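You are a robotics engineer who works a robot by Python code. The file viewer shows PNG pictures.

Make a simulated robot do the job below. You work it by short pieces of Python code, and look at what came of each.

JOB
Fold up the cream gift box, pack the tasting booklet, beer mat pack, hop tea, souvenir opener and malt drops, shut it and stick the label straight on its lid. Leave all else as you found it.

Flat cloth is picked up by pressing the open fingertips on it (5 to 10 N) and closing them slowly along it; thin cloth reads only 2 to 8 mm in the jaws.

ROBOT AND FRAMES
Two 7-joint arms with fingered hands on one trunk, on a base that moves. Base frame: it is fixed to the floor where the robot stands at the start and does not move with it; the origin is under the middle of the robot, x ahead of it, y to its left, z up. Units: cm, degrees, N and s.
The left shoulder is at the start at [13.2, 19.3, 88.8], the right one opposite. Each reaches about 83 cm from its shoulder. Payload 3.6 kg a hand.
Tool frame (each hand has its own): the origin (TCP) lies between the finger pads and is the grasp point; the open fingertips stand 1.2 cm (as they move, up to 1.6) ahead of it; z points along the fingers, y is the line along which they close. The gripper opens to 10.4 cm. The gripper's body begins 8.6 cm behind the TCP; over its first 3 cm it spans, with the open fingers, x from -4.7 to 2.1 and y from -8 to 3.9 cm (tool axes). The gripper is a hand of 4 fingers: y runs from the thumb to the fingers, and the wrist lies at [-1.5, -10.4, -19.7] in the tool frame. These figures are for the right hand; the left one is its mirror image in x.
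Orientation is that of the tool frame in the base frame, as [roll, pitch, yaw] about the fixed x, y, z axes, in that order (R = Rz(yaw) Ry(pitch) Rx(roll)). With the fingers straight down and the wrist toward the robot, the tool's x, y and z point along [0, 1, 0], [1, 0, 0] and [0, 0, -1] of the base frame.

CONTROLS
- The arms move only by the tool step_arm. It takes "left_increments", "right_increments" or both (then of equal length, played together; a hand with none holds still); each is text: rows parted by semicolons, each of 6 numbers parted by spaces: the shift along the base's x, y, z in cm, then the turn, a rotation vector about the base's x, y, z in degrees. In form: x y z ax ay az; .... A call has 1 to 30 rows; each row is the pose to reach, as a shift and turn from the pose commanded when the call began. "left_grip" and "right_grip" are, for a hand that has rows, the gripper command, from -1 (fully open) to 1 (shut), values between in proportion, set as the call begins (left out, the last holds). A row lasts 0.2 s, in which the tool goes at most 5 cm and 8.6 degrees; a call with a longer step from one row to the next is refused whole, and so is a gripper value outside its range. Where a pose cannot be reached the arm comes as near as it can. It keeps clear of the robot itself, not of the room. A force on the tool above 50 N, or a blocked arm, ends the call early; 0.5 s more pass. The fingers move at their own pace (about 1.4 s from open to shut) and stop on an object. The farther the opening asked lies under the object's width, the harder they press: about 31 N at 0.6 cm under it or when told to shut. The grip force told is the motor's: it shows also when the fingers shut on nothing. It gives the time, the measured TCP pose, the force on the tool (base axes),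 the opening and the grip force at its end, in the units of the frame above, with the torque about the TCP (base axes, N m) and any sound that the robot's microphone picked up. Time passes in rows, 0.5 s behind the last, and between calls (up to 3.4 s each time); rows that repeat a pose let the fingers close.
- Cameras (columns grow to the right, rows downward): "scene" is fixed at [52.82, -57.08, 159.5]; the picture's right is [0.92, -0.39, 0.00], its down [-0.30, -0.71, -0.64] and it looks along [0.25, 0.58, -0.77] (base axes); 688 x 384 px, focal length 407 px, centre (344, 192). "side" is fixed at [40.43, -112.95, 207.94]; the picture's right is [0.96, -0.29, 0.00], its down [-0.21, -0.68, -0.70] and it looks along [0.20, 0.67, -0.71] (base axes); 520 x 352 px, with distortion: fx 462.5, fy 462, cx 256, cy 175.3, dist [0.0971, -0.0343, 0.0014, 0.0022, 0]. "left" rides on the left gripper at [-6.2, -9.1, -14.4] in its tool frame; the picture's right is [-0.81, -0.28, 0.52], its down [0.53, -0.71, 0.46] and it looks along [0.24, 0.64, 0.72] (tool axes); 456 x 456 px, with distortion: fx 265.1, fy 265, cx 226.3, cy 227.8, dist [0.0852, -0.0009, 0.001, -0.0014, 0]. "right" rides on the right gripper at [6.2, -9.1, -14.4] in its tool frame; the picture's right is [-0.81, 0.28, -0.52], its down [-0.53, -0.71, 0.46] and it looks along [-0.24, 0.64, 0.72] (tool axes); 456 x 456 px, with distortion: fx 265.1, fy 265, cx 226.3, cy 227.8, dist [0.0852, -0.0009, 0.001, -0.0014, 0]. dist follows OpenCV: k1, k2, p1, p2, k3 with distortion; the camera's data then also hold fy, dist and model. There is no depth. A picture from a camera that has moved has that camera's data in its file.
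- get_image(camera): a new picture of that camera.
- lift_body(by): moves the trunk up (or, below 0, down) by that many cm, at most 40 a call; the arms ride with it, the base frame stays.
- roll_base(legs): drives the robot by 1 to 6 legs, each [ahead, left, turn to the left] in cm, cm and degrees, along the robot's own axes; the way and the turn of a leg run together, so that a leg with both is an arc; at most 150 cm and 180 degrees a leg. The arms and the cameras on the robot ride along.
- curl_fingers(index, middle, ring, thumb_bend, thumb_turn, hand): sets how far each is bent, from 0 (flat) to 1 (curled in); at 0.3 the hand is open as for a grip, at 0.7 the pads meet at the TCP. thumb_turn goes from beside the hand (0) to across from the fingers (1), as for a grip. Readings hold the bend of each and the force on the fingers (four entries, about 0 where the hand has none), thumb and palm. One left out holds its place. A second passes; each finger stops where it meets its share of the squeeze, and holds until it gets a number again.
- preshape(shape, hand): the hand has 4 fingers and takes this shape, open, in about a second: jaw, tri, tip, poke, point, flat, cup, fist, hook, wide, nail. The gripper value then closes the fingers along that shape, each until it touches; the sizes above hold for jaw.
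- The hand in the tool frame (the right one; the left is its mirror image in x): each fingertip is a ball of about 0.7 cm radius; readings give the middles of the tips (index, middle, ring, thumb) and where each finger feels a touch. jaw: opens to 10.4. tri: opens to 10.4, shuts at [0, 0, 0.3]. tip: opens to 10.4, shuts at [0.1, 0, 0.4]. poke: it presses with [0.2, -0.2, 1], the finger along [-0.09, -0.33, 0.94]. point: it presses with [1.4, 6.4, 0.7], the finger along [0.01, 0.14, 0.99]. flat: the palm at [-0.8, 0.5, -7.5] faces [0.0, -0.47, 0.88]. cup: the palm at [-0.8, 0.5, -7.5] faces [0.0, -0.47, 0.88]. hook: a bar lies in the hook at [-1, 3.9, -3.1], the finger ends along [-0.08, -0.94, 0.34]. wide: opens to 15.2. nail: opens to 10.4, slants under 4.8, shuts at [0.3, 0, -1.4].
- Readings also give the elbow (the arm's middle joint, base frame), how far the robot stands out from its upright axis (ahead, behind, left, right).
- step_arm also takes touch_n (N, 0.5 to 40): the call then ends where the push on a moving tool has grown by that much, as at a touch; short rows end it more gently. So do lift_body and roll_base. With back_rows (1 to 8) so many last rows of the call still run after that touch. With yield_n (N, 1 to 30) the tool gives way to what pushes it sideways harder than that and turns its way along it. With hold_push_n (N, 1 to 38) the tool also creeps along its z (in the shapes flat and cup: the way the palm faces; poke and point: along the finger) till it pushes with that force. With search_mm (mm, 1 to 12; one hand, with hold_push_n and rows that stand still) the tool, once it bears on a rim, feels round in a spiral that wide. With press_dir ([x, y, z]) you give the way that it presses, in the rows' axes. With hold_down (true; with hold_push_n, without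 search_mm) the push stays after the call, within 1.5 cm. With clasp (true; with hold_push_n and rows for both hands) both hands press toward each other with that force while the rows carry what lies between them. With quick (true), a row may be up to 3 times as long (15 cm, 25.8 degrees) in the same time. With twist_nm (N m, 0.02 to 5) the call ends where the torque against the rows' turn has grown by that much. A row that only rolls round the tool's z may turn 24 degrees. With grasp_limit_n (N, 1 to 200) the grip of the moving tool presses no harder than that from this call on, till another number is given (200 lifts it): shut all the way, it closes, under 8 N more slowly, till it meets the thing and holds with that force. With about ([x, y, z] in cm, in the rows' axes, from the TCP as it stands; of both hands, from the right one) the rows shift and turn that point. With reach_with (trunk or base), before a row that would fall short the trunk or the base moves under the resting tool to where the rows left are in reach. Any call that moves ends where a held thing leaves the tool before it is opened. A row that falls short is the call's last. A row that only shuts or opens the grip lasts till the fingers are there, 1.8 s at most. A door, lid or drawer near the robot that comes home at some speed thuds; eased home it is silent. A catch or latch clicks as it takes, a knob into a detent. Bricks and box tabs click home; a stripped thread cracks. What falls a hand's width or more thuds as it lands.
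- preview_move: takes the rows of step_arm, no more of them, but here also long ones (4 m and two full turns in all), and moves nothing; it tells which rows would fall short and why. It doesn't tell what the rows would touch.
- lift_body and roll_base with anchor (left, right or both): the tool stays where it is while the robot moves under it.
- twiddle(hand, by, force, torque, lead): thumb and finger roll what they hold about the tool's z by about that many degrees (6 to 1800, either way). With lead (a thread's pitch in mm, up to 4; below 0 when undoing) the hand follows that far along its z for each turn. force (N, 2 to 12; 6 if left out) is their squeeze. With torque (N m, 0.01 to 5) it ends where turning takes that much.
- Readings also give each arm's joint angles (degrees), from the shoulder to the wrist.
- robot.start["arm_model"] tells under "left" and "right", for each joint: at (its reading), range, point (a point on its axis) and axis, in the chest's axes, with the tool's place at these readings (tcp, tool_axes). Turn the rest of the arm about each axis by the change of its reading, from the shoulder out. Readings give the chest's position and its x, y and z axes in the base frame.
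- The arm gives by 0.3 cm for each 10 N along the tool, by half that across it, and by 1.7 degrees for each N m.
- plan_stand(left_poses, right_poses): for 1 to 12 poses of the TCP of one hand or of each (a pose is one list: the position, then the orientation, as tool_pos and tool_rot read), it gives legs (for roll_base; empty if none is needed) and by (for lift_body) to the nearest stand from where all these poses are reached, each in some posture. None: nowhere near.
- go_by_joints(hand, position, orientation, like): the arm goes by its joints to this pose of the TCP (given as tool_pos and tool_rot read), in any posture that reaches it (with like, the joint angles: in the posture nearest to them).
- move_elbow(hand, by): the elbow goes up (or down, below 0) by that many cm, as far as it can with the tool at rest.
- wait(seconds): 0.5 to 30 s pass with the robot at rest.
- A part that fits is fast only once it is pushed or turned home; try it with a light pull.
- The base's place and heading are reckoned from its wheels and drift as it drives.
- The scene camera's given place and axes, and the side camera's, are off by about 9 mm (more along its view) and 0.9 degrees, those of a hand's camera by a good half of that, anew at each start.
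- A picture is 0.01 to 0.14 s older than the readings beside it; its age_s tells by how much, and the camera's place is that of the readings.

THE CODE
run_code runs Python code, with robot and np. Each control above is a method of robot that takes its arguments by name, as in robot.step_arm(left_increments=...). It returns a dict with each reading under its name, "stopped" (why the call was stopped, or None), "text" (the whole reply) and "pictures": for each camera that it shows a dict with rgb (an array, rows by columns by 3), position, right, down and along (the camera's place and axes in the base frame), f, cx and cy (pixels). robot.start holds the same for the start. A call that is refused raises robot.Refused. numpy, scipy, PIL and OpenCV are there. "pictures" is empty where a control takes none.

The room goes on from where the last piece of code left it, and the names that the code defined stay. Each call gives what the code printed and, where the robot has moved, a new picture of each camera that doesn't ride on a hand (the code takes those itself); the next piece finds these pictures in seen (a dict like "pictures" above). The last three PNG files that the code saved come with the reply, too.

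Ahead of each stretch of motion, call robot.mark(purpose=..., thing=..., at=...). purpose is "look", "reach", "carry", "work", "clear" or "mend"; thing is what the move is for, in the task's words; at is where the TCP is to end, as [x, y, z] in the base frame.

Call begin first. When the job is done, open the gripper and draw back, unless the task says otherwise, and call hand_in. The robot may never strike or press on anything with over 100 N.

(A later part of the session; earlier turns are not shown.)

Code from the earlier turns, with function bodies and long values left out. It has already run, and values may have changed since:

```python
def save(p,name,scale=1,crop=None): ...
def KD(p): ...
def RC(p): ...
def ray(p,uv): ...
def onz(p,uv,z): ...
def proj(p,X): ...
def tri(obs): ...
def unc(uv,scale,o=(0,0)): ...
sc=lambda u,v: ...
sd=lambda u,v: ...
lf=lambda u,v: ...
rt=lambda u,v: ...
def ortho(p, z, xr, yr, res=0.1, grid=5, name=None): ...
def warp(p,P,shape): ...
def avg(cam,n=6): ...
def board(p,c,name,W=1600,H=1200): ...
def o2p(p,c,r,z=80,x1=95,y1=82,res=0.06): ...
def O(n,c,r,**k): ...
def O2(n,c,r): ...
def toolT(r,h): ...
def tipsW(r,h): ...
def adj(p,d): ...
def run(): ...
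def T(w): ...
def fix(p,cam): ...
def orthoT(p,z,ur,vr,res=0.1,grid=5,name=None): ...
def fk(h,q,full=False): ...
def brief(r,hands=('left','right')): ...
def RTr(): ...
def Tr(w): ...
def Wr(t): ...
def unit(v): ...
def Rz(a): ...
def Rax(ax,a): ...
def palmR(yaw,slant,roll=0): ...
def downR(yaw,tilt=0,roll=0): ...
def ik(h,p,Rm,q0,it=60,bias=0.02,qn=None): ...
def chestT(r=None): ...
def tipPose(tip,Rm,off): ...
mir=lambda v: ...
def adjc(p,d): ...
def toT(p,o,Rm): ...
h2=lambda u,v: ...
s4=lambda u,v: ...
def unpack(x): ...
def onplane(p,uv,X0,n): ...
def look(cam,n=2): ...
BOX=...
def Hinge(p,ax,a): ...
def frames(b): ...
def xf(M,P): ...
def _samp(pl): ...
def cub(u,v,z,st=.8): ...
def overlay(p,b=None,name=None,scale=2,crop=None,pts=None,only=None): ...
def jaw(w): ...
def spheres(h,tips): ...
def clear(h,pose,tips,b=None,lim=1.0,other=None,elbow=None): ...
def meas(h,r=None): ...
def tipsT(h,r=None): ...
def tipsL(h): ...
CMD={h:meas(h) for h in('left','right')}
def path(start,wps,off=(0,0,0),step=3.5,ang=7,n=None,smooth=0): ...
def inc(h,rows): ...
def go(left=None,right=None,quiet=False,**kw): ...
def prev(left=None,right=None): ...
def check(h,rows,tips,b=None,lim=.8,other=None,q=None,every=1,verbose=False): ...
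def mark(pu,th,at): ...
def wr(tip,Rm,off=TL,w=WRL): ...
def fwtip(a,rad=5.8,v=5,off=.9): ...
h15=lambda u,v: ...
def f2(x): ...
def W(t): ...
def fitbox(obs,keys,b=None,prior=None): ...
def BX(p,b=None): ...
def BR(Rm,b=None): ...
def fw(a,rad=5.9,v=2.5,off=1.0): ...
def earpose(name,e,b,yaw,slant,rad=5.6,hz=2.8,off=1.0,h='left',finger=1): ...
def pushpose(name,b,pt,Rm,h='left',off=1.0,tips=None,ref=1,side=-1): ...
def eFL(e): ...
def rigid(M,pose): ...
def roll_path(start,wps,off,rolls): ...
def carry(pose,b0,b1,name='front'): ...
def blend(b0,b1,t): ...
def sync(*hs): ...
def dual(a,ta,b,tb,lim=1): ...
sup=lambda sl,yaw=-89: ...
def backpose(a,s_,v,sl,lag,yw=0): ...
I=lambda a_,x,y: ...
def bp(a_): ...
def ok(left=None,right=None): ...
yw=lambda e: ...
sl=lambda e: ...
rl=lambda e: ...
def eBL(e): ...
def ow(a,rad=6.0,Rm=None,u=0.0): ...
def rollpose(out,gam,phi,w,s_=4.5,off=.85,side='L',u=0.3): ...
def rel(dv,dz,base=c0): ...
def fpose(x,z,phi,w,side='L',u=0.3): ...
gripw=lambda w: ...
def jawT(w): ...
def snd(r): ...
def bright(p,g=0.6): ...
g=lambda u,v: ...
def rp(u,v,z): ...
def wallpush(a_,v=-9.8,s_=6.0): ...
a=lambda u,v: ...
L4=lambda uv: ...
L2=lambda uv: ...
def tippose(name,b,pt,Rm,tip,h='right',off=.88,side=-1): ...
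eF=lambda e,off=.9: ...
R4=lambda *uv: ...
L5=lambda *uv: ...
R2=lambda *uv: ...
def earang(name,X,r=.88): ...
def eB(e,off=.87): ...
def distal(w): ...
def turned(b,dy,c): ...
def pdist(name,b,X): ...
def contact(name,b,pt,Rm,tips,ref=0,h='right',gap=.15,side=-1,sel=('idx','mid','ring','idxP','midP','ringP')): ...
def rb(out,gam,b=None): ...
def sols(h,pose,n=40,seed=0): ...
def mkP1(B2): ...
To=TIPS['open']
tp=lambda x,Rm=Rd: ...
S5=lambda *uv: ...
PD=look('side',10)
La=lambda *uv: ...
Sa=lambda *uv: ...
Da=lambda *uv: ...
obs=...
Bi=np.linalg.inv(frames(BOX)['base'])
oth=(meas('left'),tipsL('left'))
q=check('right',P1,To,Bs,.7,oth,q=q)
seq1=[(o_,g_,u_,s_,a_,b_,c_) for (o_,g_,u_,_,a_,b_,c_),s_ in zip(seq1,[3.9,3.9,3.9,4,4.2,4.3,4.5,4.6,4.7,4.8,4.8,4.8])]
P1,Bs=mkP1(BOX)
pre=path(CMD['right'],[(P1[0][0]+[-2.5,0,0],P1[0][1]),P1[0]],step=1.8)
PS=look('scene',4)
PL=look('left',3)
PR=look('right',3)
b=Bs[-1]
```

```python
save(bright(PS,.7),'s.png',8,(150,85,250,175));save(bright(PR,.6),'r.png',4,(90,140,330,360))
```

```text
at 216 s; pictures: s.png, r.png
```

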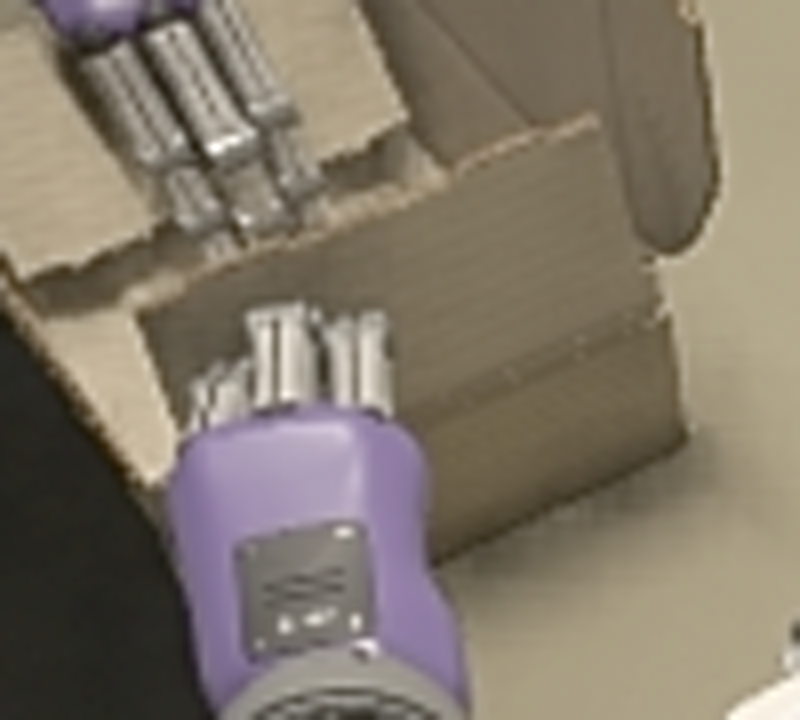

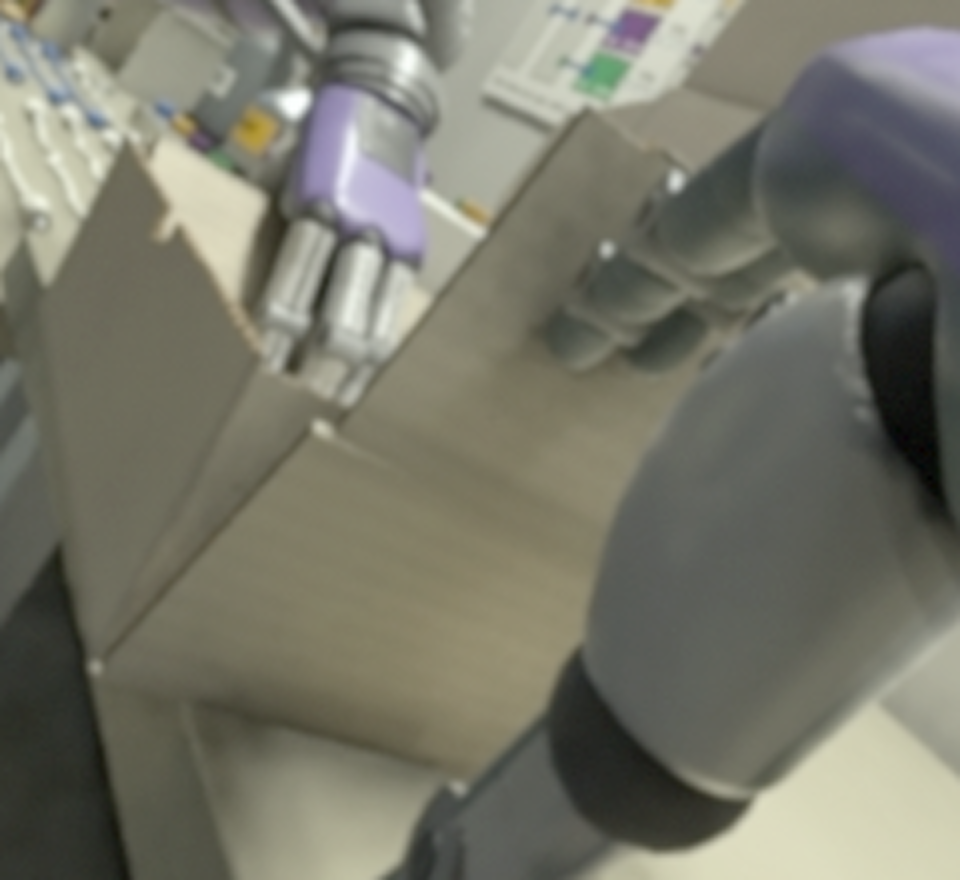

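```python
Sa=lambda *uv:np.array(unc(uv,8,(150,85)));Ra=lambda *uv:np.array(unc(uv,4,(90,140)))
obs=[(PS,'s2R',(7.35,-28.2),Sa(597,120)),(PS,'s2R',(-7.35,-28.2),Sa(138,312)),(PS,'outR',(8.1,-19.8),Sa(668,315)),(PS,'outR',(8.1,-12.05),Sa(688,435)),
(PR,'outR',(-8.1,-12.05),Ra(96,667)),(PR,'outR',(-8.1,-19.8),Ra(314,425)),(PR,'s2R',(-7.35,-28.2),Ra(587,110)),(PR,'front',(-15.7,-11.8),Ra(257,356)),(PR,'front',(-15.7,11.8),Ra(128,143)),(PR,'base',(-8.13,12),Ra(45,292)),(PR,'outR',((-8,-12.05),(8,-12.05)),Ra(420,770))]
b=fitbox(obs,['u','v','yaw','front','outR','s1R','s2R'],dict(Bs[-1]),prior={'s1R':(14,3)})
print(xf(np.linalg.inv(frames(b)['s2R']),tipsT('right')))
```

```text
{'u': -6.0, 'v': -1.9, 'yaw': -3.6, 'front': 84.3, 'outR': 72.8, 's1R': 14.0, 's2R': 0.9} res [ 0.4 -0.5 -0.7 -0.2  0.9 -0.4  0.1  0.7 -0.5 -0.3 -0.   0.7  1.1 -4.4 -0.1  0.3  0.5 -2.6 -0.1  1.9 -3.2 -0. ]
[[ -4.9  -24.91  -0.96]
 [ -3.28 -24.9   -1.4 ]
 [ -1.84 -25.23  -2.21]
 [ -7.39 -17.28  -9.54]]
at 216 s; pictures: none, as the robot has not moved
```

```python
BOX.update(u=-6.0,v=-1.85,yaw=-3.55,front=84.5);Bi=np.linalg.inv(frames(BOX)['base'])
seq2=[(77,20,-4.9,4.4,73,42),(80,28,-4.9,4.5,77,39),(82,38,-4.8,4.6,81,35),(83.5,50,-4.6,4.7,85,31),(84.5,62,-4.2,4.8,88,28),(85,74,-3.4,4.9,90,25),(85,82,-2.6,4.9,90,23)]
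Bs=[rb(o_,g_,BOX) for o_,g_,*_ in seq2]
P2=[contact('s2R',b,(u_,-20.55-s_),BR(downR(yw_,tl)),To) for b,(o_,g_,u_,s_,yw_,tl) in zip(Bs,seq2)]
for p in P2:print(xf(Bi,p[0]+To[[1,3]]@p[1].T).ravel())
oth=(meas('left'),tipsL('left'));check('right',P2,To,Bs,.7,oth)
print(clear('left',oth[0],oth[1],Bs[-1],2))
if ok(right=P2):
    mark('work','right inner panel of the gift box',P2[-1][0])
    r=go(right=P2);print(xf(Bi,tipsT('right')))
    PS=look('scene',4);PL=look('left',3);PR=look('right',3);b=Bs[-1];overlay(PS,b,'s.png',8,(150,85,250,175));overlay(PL,b,'l.png',4,(60,0,310,200));overlay(PR,b,'r.png',3,(40,140,330,420))
```

```text
[ -3.19 -14.51  12.69  -6.84 -22.7    4.95]
[ -3.16 -13.01  12.83  -6.33 -21.82   5.56]
[ -3.05 -11.53  12.7   -5.67 -21.01   6.1 ]
[ -2.85 -10.11  12.31  -4.83 -20.19   6.41]
[ -2.45  -8.93  11.72  -3.91 -19.4    6.36]
[ -1.65  -7.97  10.88  -2.75 -18.75   6.08]
[ -0.85  -7.6   10.23  -1.95 -18.54   5.81]
    0 [-12.7 -20.1   9. ] {'s2R': ('idx', 0.1)}  
    1 [-12.4 -19.    9.4] {'s2R': ('idx', 0.1)}  
    2 [-11.9 -17.9   9.6] {'s2R': ('idx', 0.1)}  
    3 [-11.3 -16.8   9.6] {'s2R': ('mid', 0.1)}  
    4 [-10.6 -15.9   9.3] {'s2R': ('mid', 0.1)}  
    5 [ -9.6 -15.1   8.8] {'s2R': ('mid', 0.1)}  
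    6 [ -8.8 -14.9   8.3] {'s2R': ('mid', 0.1)}  [ 97.  72. -85. 110. -42.  47. 101.]
{'base': ('mid', 0.1), 'earFL': ('thP', 1.9), 'earBL': ('palm', 1.6), 'outL': ('thP', 0.7), 's1L': ('thP', 0.7), 's2L': ('palm', 0.9), 'table': ('th', 0.1)}
   right err [-0.23 -0.13  0.19] 0.2
t=220.3 stopped=None
 L T=[-5.75  9.28  0.95] F=[ 0.29 -2.72 15.9 ] w=9.8 g=0.0 q=[ 71.  44. -50. 104.  87. -72. -50.] ff=[0.1, 15.6, 0.1, 0.1, 0.0, 0.0]
 R T=[ -8.99 -15.03   8.49] F=[-1.25 -1.28  1.3 ] w=9.63 g=0.0 q=[101.  72. -89. 111. -40.  46. 100.] ff=[0.0, 2.0, 0.0, 0.1, 0.1, 0.0]
 left_still pressing with: 16
 left_touch: [None, [0.89, 6.28, 1.05], None, None]
 right_touch: [None, [-0.86, 6.39, 1.1], None, None]
 right joints allow a turn about the tool's z of: [30.0, -300.0]
[[ -2.73  -7.82  10.43]
 [ -1.12  -7.62  10.56]
 [  0.57  -7.85  10.77]
 [ -2.16 -18.76   6.14]]
at 221 s; pictures: scene, side, s.png, l.png, r.png
```

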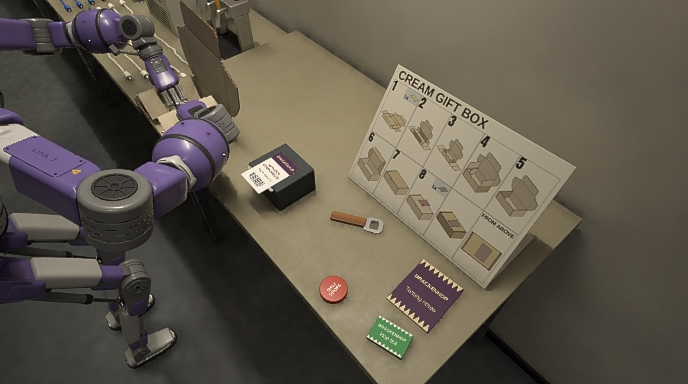

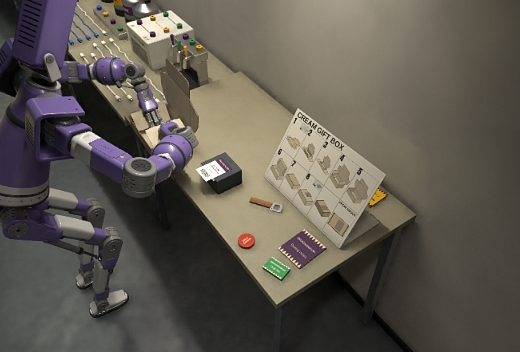

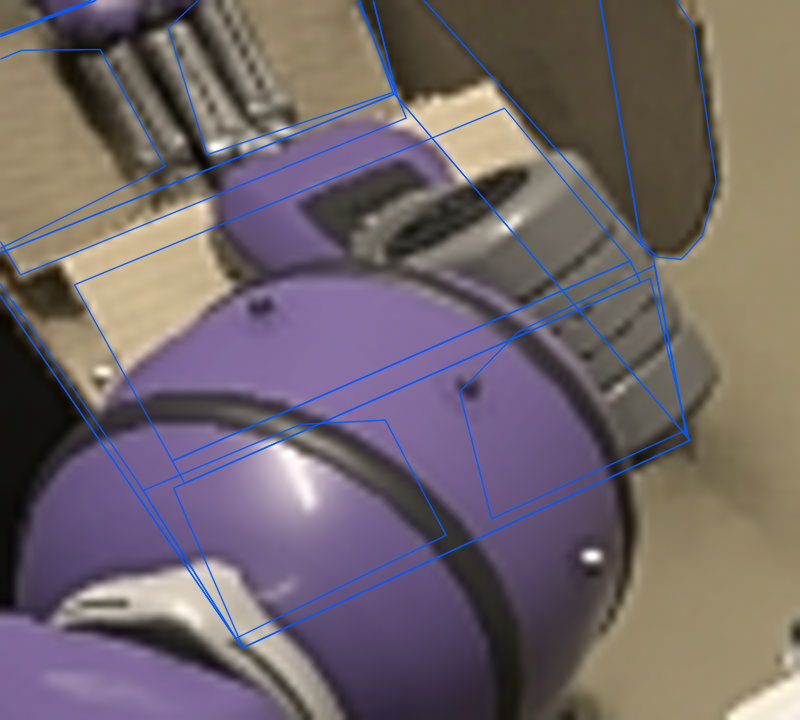

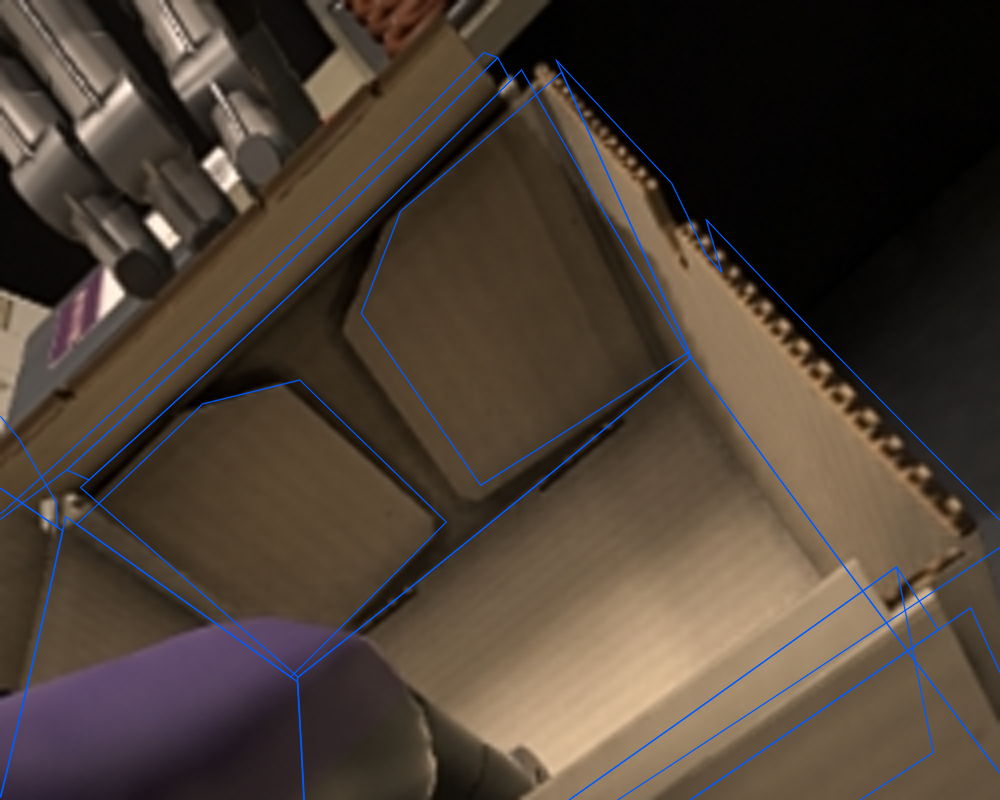

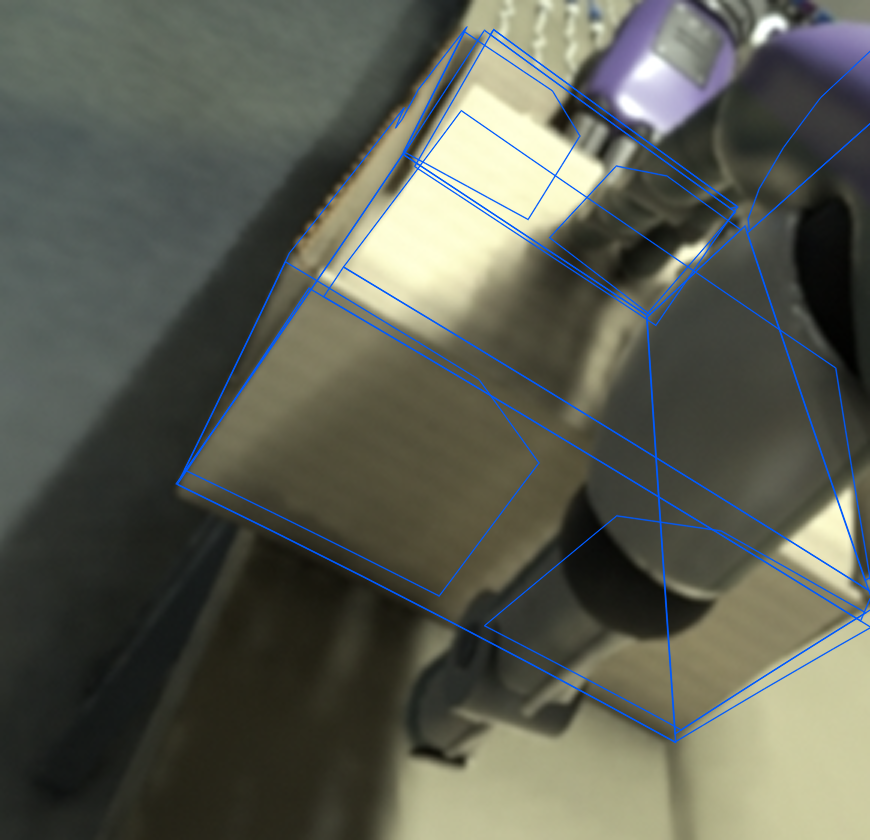

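```python
def rb(out,gam,b=None):
    s1=min(gam*.7,84);return dict(b or BOX,outR=out,s1R=s1,s2R=gam-s1)
def rollR(out,gam,w,tl,u_,s_):
    b=rb(out,gam);return contact('s2R',b,(u_,-20.55-s_),BR(downR(90,tl)),jawT(w),ref=1,gap=.08),b
seq3=[(89,75,8.9,22,-.6,4.5),(89,82,7.4,20,0,4.6),(88.5,90,6.0,18,.6,4.7),(88.5,98,5.4,17,1.1,4.8)]
seq4=[(88.5,107,5.4,16,1.3,4.8),(88.5,116,5.4,15,1.3,4.8),(88,124,5.4,15,1.3,4.8)]
PB=[rollR(*s_) for s_ in seq3+seq4]
for (p,b),s_ in zip(PB,seq3+seq4):print(xf(Bi,p[0]+jawT(s_[2])[[1,3]]@p[1].T).ravel())
check('right',[p for p,b in PB[3:]],jawT(5.4),[b for p,b in PB[3:]],.7,oth)
mark('work','right inner panel of the gift box',PB[-1][0][0])
r=go(right=[p for p,b in PB[:4]],right_grip=gripw(5.4),grasp_limit_n=12,quiet=True)
print(xf(Bi,tipsT('right')),r['right_finger forces'])
if max(r['right_finger forces'])<7:
    r=go(right=[p for p,b in PB[4:]],touch_n=8);snd(r);print(xf(Bi,tipsT('right')))
PS=look('scene',4);PL=look('left',3);PR=look('right',3);b=PB[-1][1];save(bright(PL,.8),'l.png',4,(60,0,310,200));overlay(PR,b,'r.png',3,(40,100,330,380),only=['outR','s1R','s2R','front']);save(PR,'r2.png',7,(90,140,220,270))
```

```text
[ -0.6   -7.48  10.18  -1.7  -17.11   6.49]
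[  0.    -7.13   9.62  -1.1  -15.49   6.77]
[  0.6   -6.92   8.98  -0.5  -14.04   6.83]
[  1.1   -6.71   8.24  -0.   -13.3    6.38]
[  1.3   -6.71   7.4    0.2  -13.33   5.66]
[  1.3   -6.84   6.57   0.2  -13.49   4.95]
[  1.3   -7.11   5.94   0.2  -13.76   4.32]
    0 [ -6.6 -11.9   7.6] {'outR': ('th', 0.3), 's1R': ('th', 0.5), 's2R': ('mid', 0.1)}  
    1 [ -6.4 -11.9   6.9] {'earBR': ('th', 0.6), 'outR': ('th', 0.4), 's1R': ('th', 0.6), 's2R': ('mid', 0.1)}  
    2 [ -6.4 -12.1   6.1] {'outR': ('th', 0.6), 's2R': ('mid', 0.1)}  
    3 [ -6.5 -12.3   5.5] {'s2R': ('mid', 0.1)}  [105.  63. -94. 108. -53.  43. 112.]
   right err [-0.12 -0.12  0.25] 0.3
[[ -0.73  -6.97   8.44]
 [  0.99  -6.76   8.55]
 [  2.69  -6.95   8.85]
 [ -0.21 -12.57   6.91]] [2.5, 0.1, 0.1, 0.2, 5.1, 0.0]
   right err [-0.06  0.46  0.89] 0.1
t=223.6 stopped=stopped in row 3 (right hand): the held thing left the tool; the commanded pose is now the measured one
 L T=[-5.76  9.62  0.97] F=[-0.04  0.54 16.2 ] w=9.81 g=0.0 q=[ 71.  44. -50. 104.  87. -72. -50.] ff=[0.0, 16.7, 0.1, 0.1, 0.0, 0.1]
 R T=[ -6.51 -11.88   6.36] F=[-0.56  1.54  2.1 ] w=5.34 g=0.1 q=[106.  63. -93. 108. -54.  43. 114.] ff=[0.2, 1.9, 0.1, 0.0, 0.0, 0.0]
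 left_still pressing with: 16
 left_touch: [None, [0.8, 5.97, 1.21], None, None]
 right_touch: [None, [-1.21, 3.41, 1.18], None, None]
 right joints allow a turn about the tool's z of: [20.0, -320.0]
 stopped in row 3 (right hand): the held thing left the tool; the commanded pose is now the measured one
[]
[[ -0.46  -6.72   6.85]
 [  1.18  -6.53   6.92]
 [  2.92  -6.73   7.22]
 [  0.08 -13.37   5.2 ]]
at 224 s; pictures: scene, side, l.png, r.png, r2.png
```

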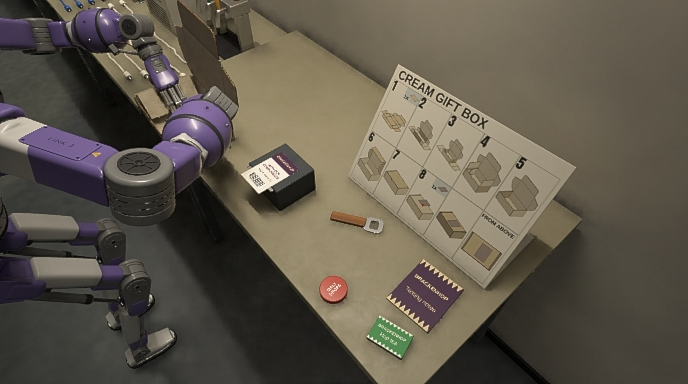

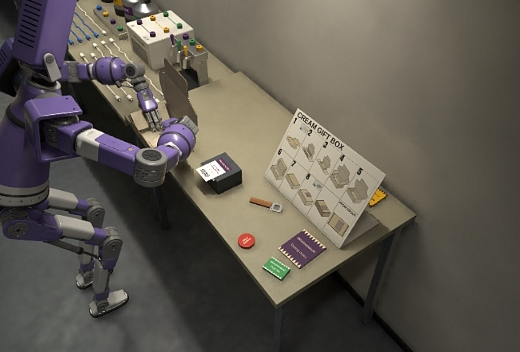

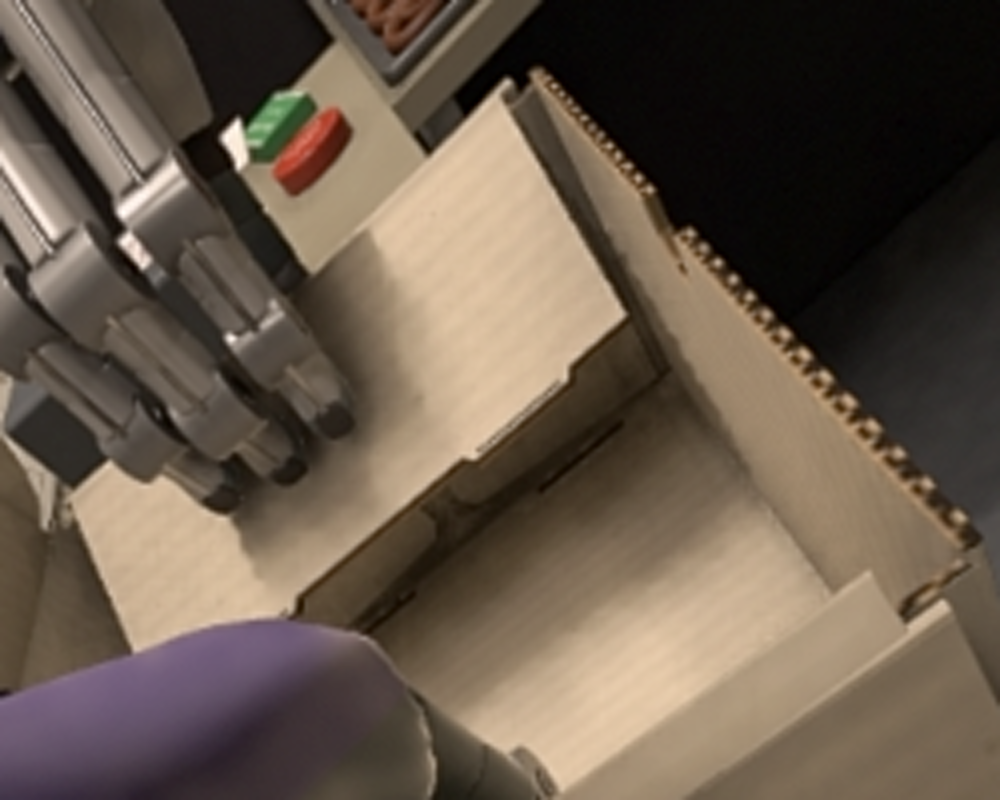

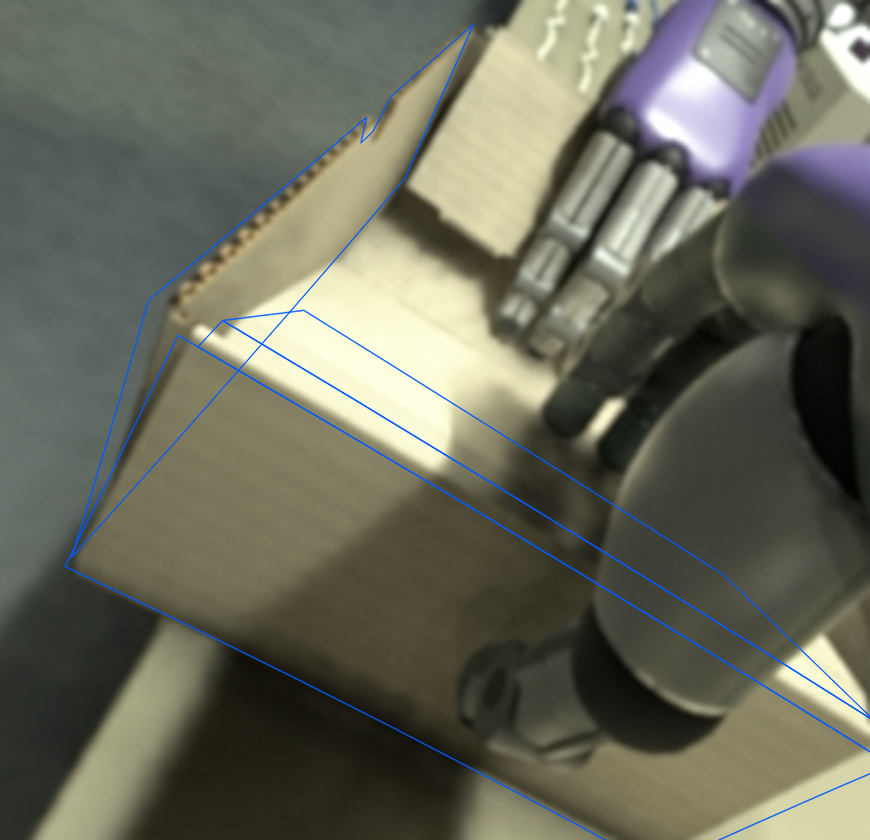

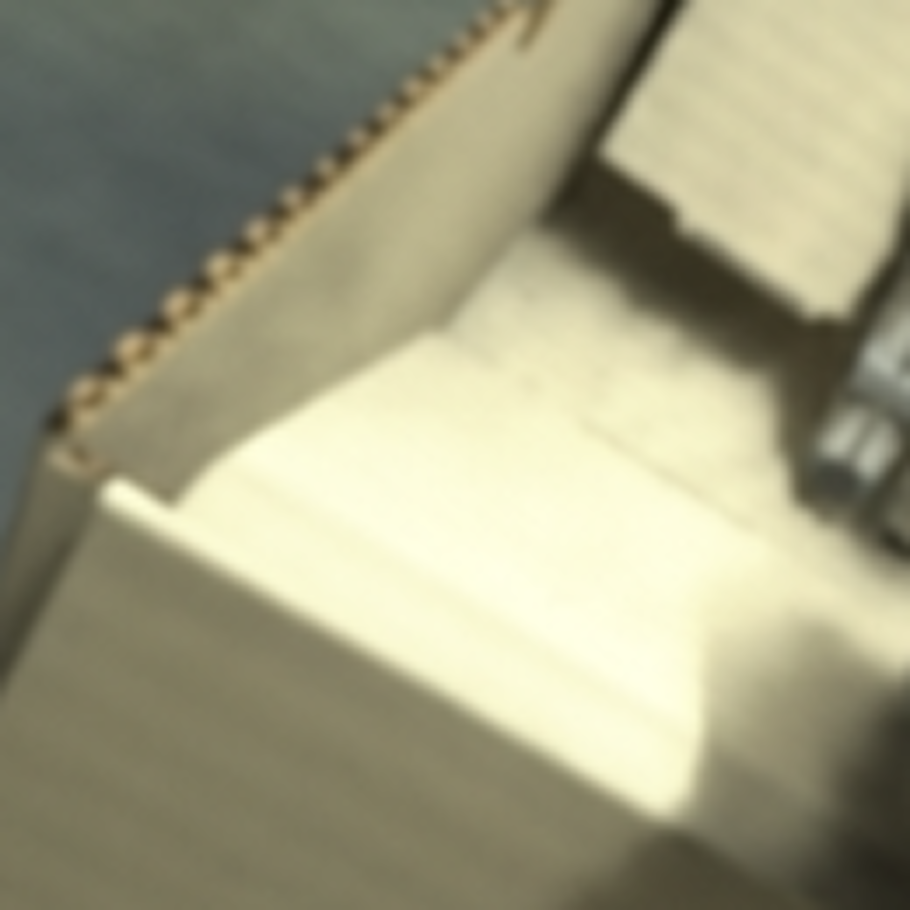

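```python
sync('right');print(xf(Bi,CMD['right'][0]))
rp_=lambda u,v,z,tl:(BX([u,v,z]),BR(downR(90,tl)))
rows=[rp_(.1,-10.15,5.3,13),rp_(.1,-10.4,4.4,11),rp_(.1,-10.8,3.7,9),rp_(.1,-11.2,3.1,7),rp_(.1,-11.5,2.7,5),rp_(.1,-11.7,2.4,4),rp_(.1,-11.7,2.3,4)]
mark('work','right inner panel of the gift box',rows[-1][0])
r=go(right=rows,right_grip=1,grasp_limit_n=6);snd(r);print(xf(Bi,tipsT('right')))
PS=look('scene',4);PL=look('left',3);PR=look('right',3);save(bright(PL,.8),'l.png',4,(60,0,310,200));save(PR,'r2.png',4,(60,100,300,340))
```

```text
[[  0.12 -10.04   6.36]]
   right err [ 0.01 -0.27  0.01] 0.5
t=226.1 stopped=None
 L T=[-5.79  9.66  0.89] F=[ 1.19  3.4  16.  ] w=9.76 g=0.1 q=[ 71.  44. -50. 104.  87. -72. -50.] ff=[0.0, 15.9, 0.0, 0.1, 0.1, 0.0]
 R T=[ -6.61 -13.8    2.31] F=[-0.78  1.51  1.7 ] w=3.52 g=0.0 q=[ 108.   60. -100.  107.  -66.   44.  123.] ff=[0.5, 0.4, 0.9, 0.1, 0.1, 0.1]
 left_still pressing with: 16
 left_touch: [None, [0.8, 6.12, 1.23], None, None]
 right_touch: [[0.62, 2.63, 0.42], [-1.08, 2.76, 0.66], [-2.86, 2.73, 0.23], None]
 right joints allow a turn about the tool's z of: [20.0, -320.0]
[]
[[ -0.47  -8.61   2.17]
 [  1.04  -8.49   2.15]
 [  2.95  -8.71   2.48]
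 [  0.12 -13.45   1.85]]
at 227 s; pictures: scene, side, l.png, r2.png
```

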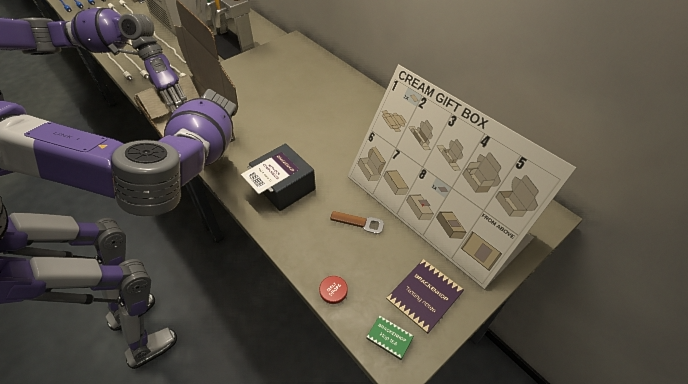

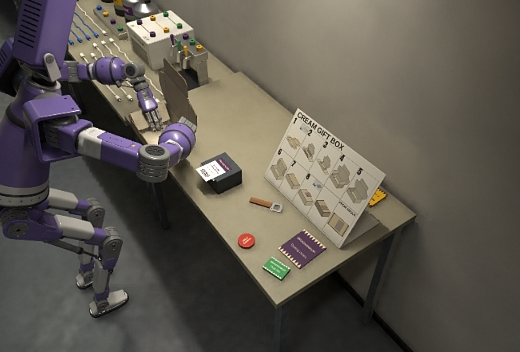

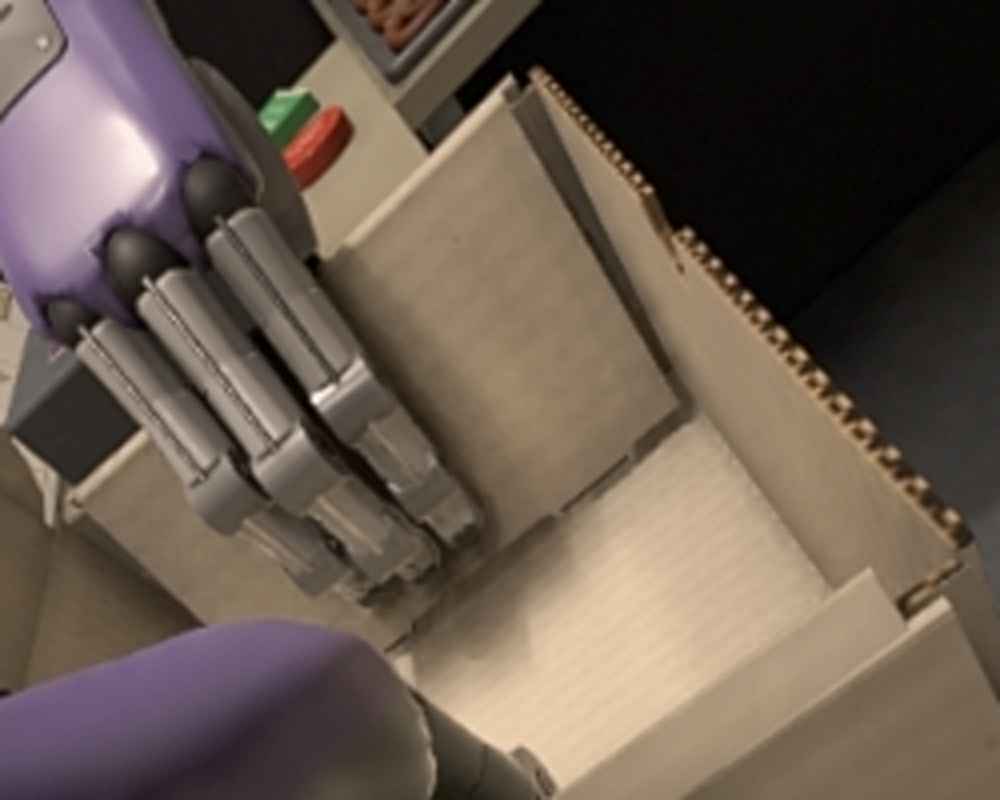

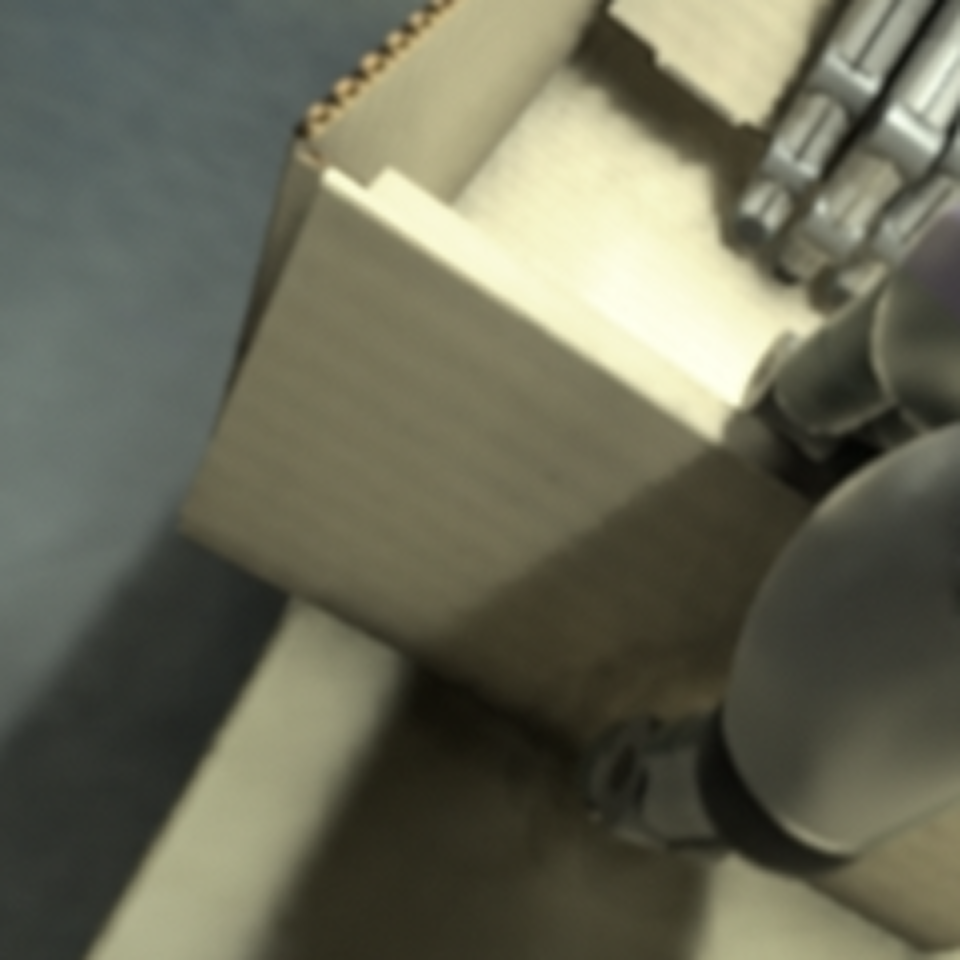

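```python
g=robot.get_image(camera='right');print([k for k in g][:60])
print(g.get('right_gripper_width'),g.get('right_finger forces'),g.get('right_fingertips'),g.get('heard'))
PL=look('left',3);save(bright(PL,.8),'l.png',4,(60,0,310,200))
```

```text
['stopped', 'text', 'taken', 'pictures']
None None None None
at 227 s; pictures: l.png
```

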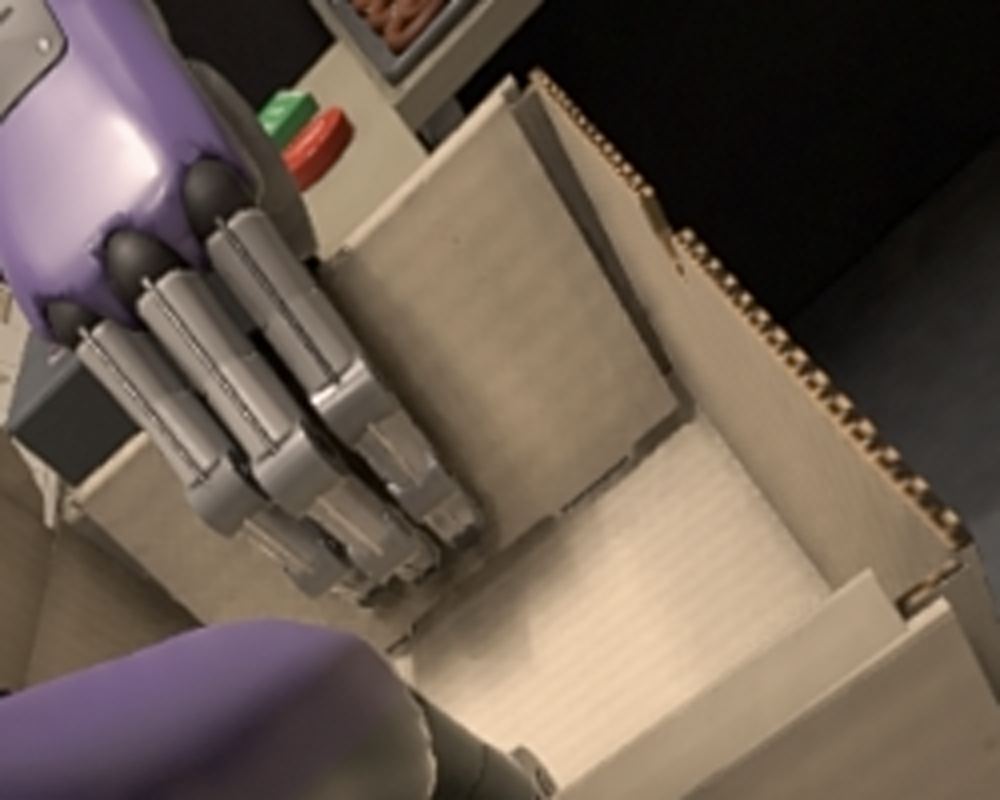

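```python
rows=[rp_(.1,-11.6,2.3,4),rp_(.1,-11.6,2.2,4),rp_(.1,-11.7,2.1,4),rp_(.1,-11.9,2.0,3),rp_(.1,-12.1,1.9,3),rp_(.1,-12.3,1.8,3),rp_(.1,-12.4,1.7,3)]
r=go(right=rows,right_grip=1,grasp_limit_n=9);snd(r);print(xf(Bi,tipsT('right')))
PS=look('scene',4);PL=look('left',3);PR=look('right',3);save(bright(PL,.8),'l.png',4,(60,0,310,200));save(PR,'r2.png',4,(60,100,300,340))
```

```text
right err [ 0.16 -0.03  0.31] 0.9
t=228.6 stopped=None
 L T=[-5.81  9.64  0.89] F=[-0.18  3.73 15.8 ] w=9.71 g=0.1 q=[ 71.  44. -50. 104.  87. -72. -50.] ff=[0.4, 15.5, 0.1, 0.1, 0.0, 0.0]
 R T=[ -6.51 -14.26   2.01] F=[-0.96  3.24  6.3 ] w=2.83 g=9.1 q=[ 108.   60. -100.  107.  -67.   44.  123.] ff=[5.1, 2.7, 1.6, 0.0, 5.5, 0.1]
 left_still pressing with: 16
 left_touch: [[-0.67, 4.36, -1.2], [0.79, 6.59, 1.2], None, None]
 right_touch: [[0.52, 2.67, 0.52], [-1.12, 2.54, 0.52], [-2.72, 2.54, 0.12], [0.02, 0.09, 0.19]]
 right joints allow a turn about the tool's z of: [20.0, -320.0]
[]
[[ -0.39  -9.34   1.79]
 [  1.24  -9.18   1.75]
 [  3.04  -9.31   2.28]
 [  0.27 -12.92   1.75]]
at 229 s; pictures: scene, side, l.png, r2.png
```

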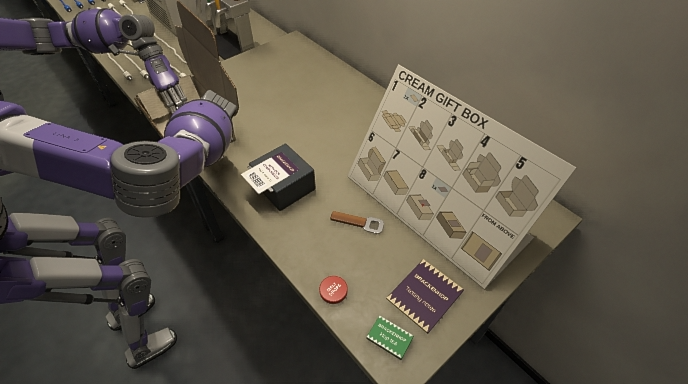

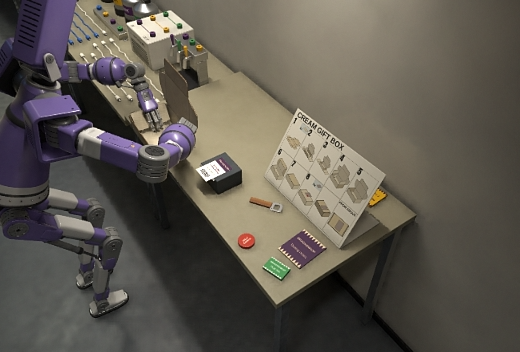

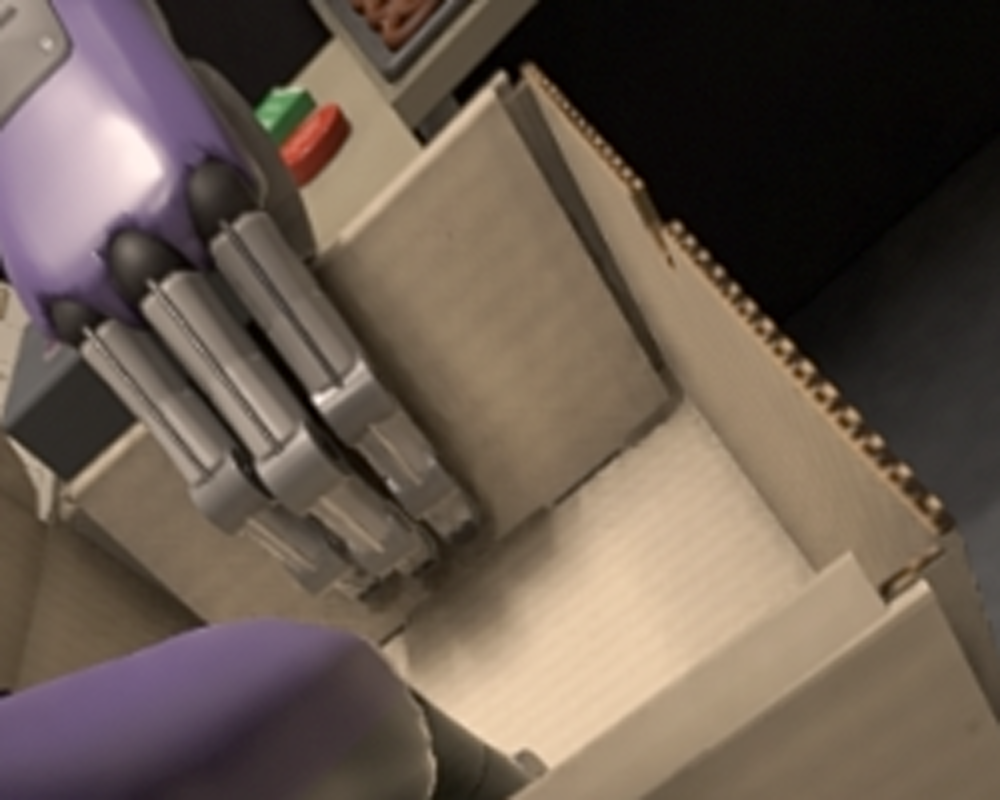

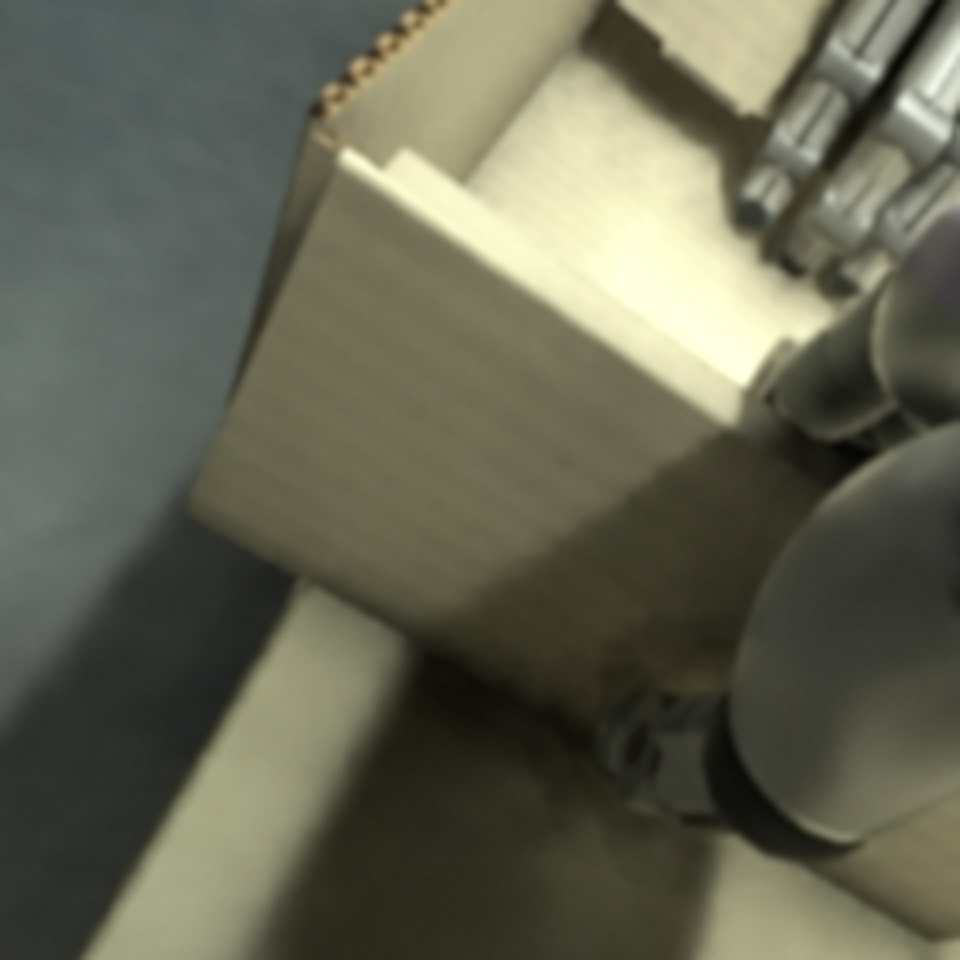

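```python
rows=[rp_(.1,-12.4,2.0,3),rp_(.1,-12.4,2.15,3),rp_(.1,-12.4,2.2,3),rp_(.1,-12.4,2.2,3),rp_(.1,-12.4,2.2,3)]
r=go(right=rows,right_grip=1,grasp_limit_n=16);snd(r);print(xf(Bi,tipsT('right')))
PS=look('scene',4);PL=look('left',3);PR=look('right',3);save(bright(PL,.8),'l.png',4,(60,0,310,200));save(PR,'r2.png',4,(60,100,300,340))
```

```text
right err [ 0.17 -0.07 -0.07] 0.6
t=230.8 stopped=None
 L T=[-5.73  9.53  0.94] F=[-1.22 -1.19 16.7 ] w=9.56 g=0.1 q=[ 71.  44. -50. 104.  87. -72. -50.] ff=[0.0, 16.5, 0.1, 0.1, 0.1, 0.0]
 R T=[ -6.5  -14.3    2.13] F=[1.47 3.31 0.2 ] w=2.49 g=15.9 q=[ 108.   60. -100.  108.  -68.   44.  124.] ff=[7.7, 3.3, 1.5, 0.0, 9.0, 0.0]
 left_mean force: [0.26, -0.42, 16.86]
 left_still pressing with: 16
 left_touch: [None, [0.83, 6.4, 1.12], None, None]
 right_mean force: [0.57, 3.38, -0.21]
 right_touch: [[0.64, 2.49, 0.57], [-1.04, 2.5, 0.52], [-2.7, 2.53, 0.11], [0.06, 0.29, 0.15]]
 right joints allow a turn about the tool's z of: [20.0, -320.0]
[]
[[ -0.28  -9.4    1.82]
 [  1.42  -9.38   2.09]
 [  3.01  -9.38   2.34]
 [  0.26 -12.82   1.92]]
at 231 s; pictures: scene, side, l.png, r2.png
```

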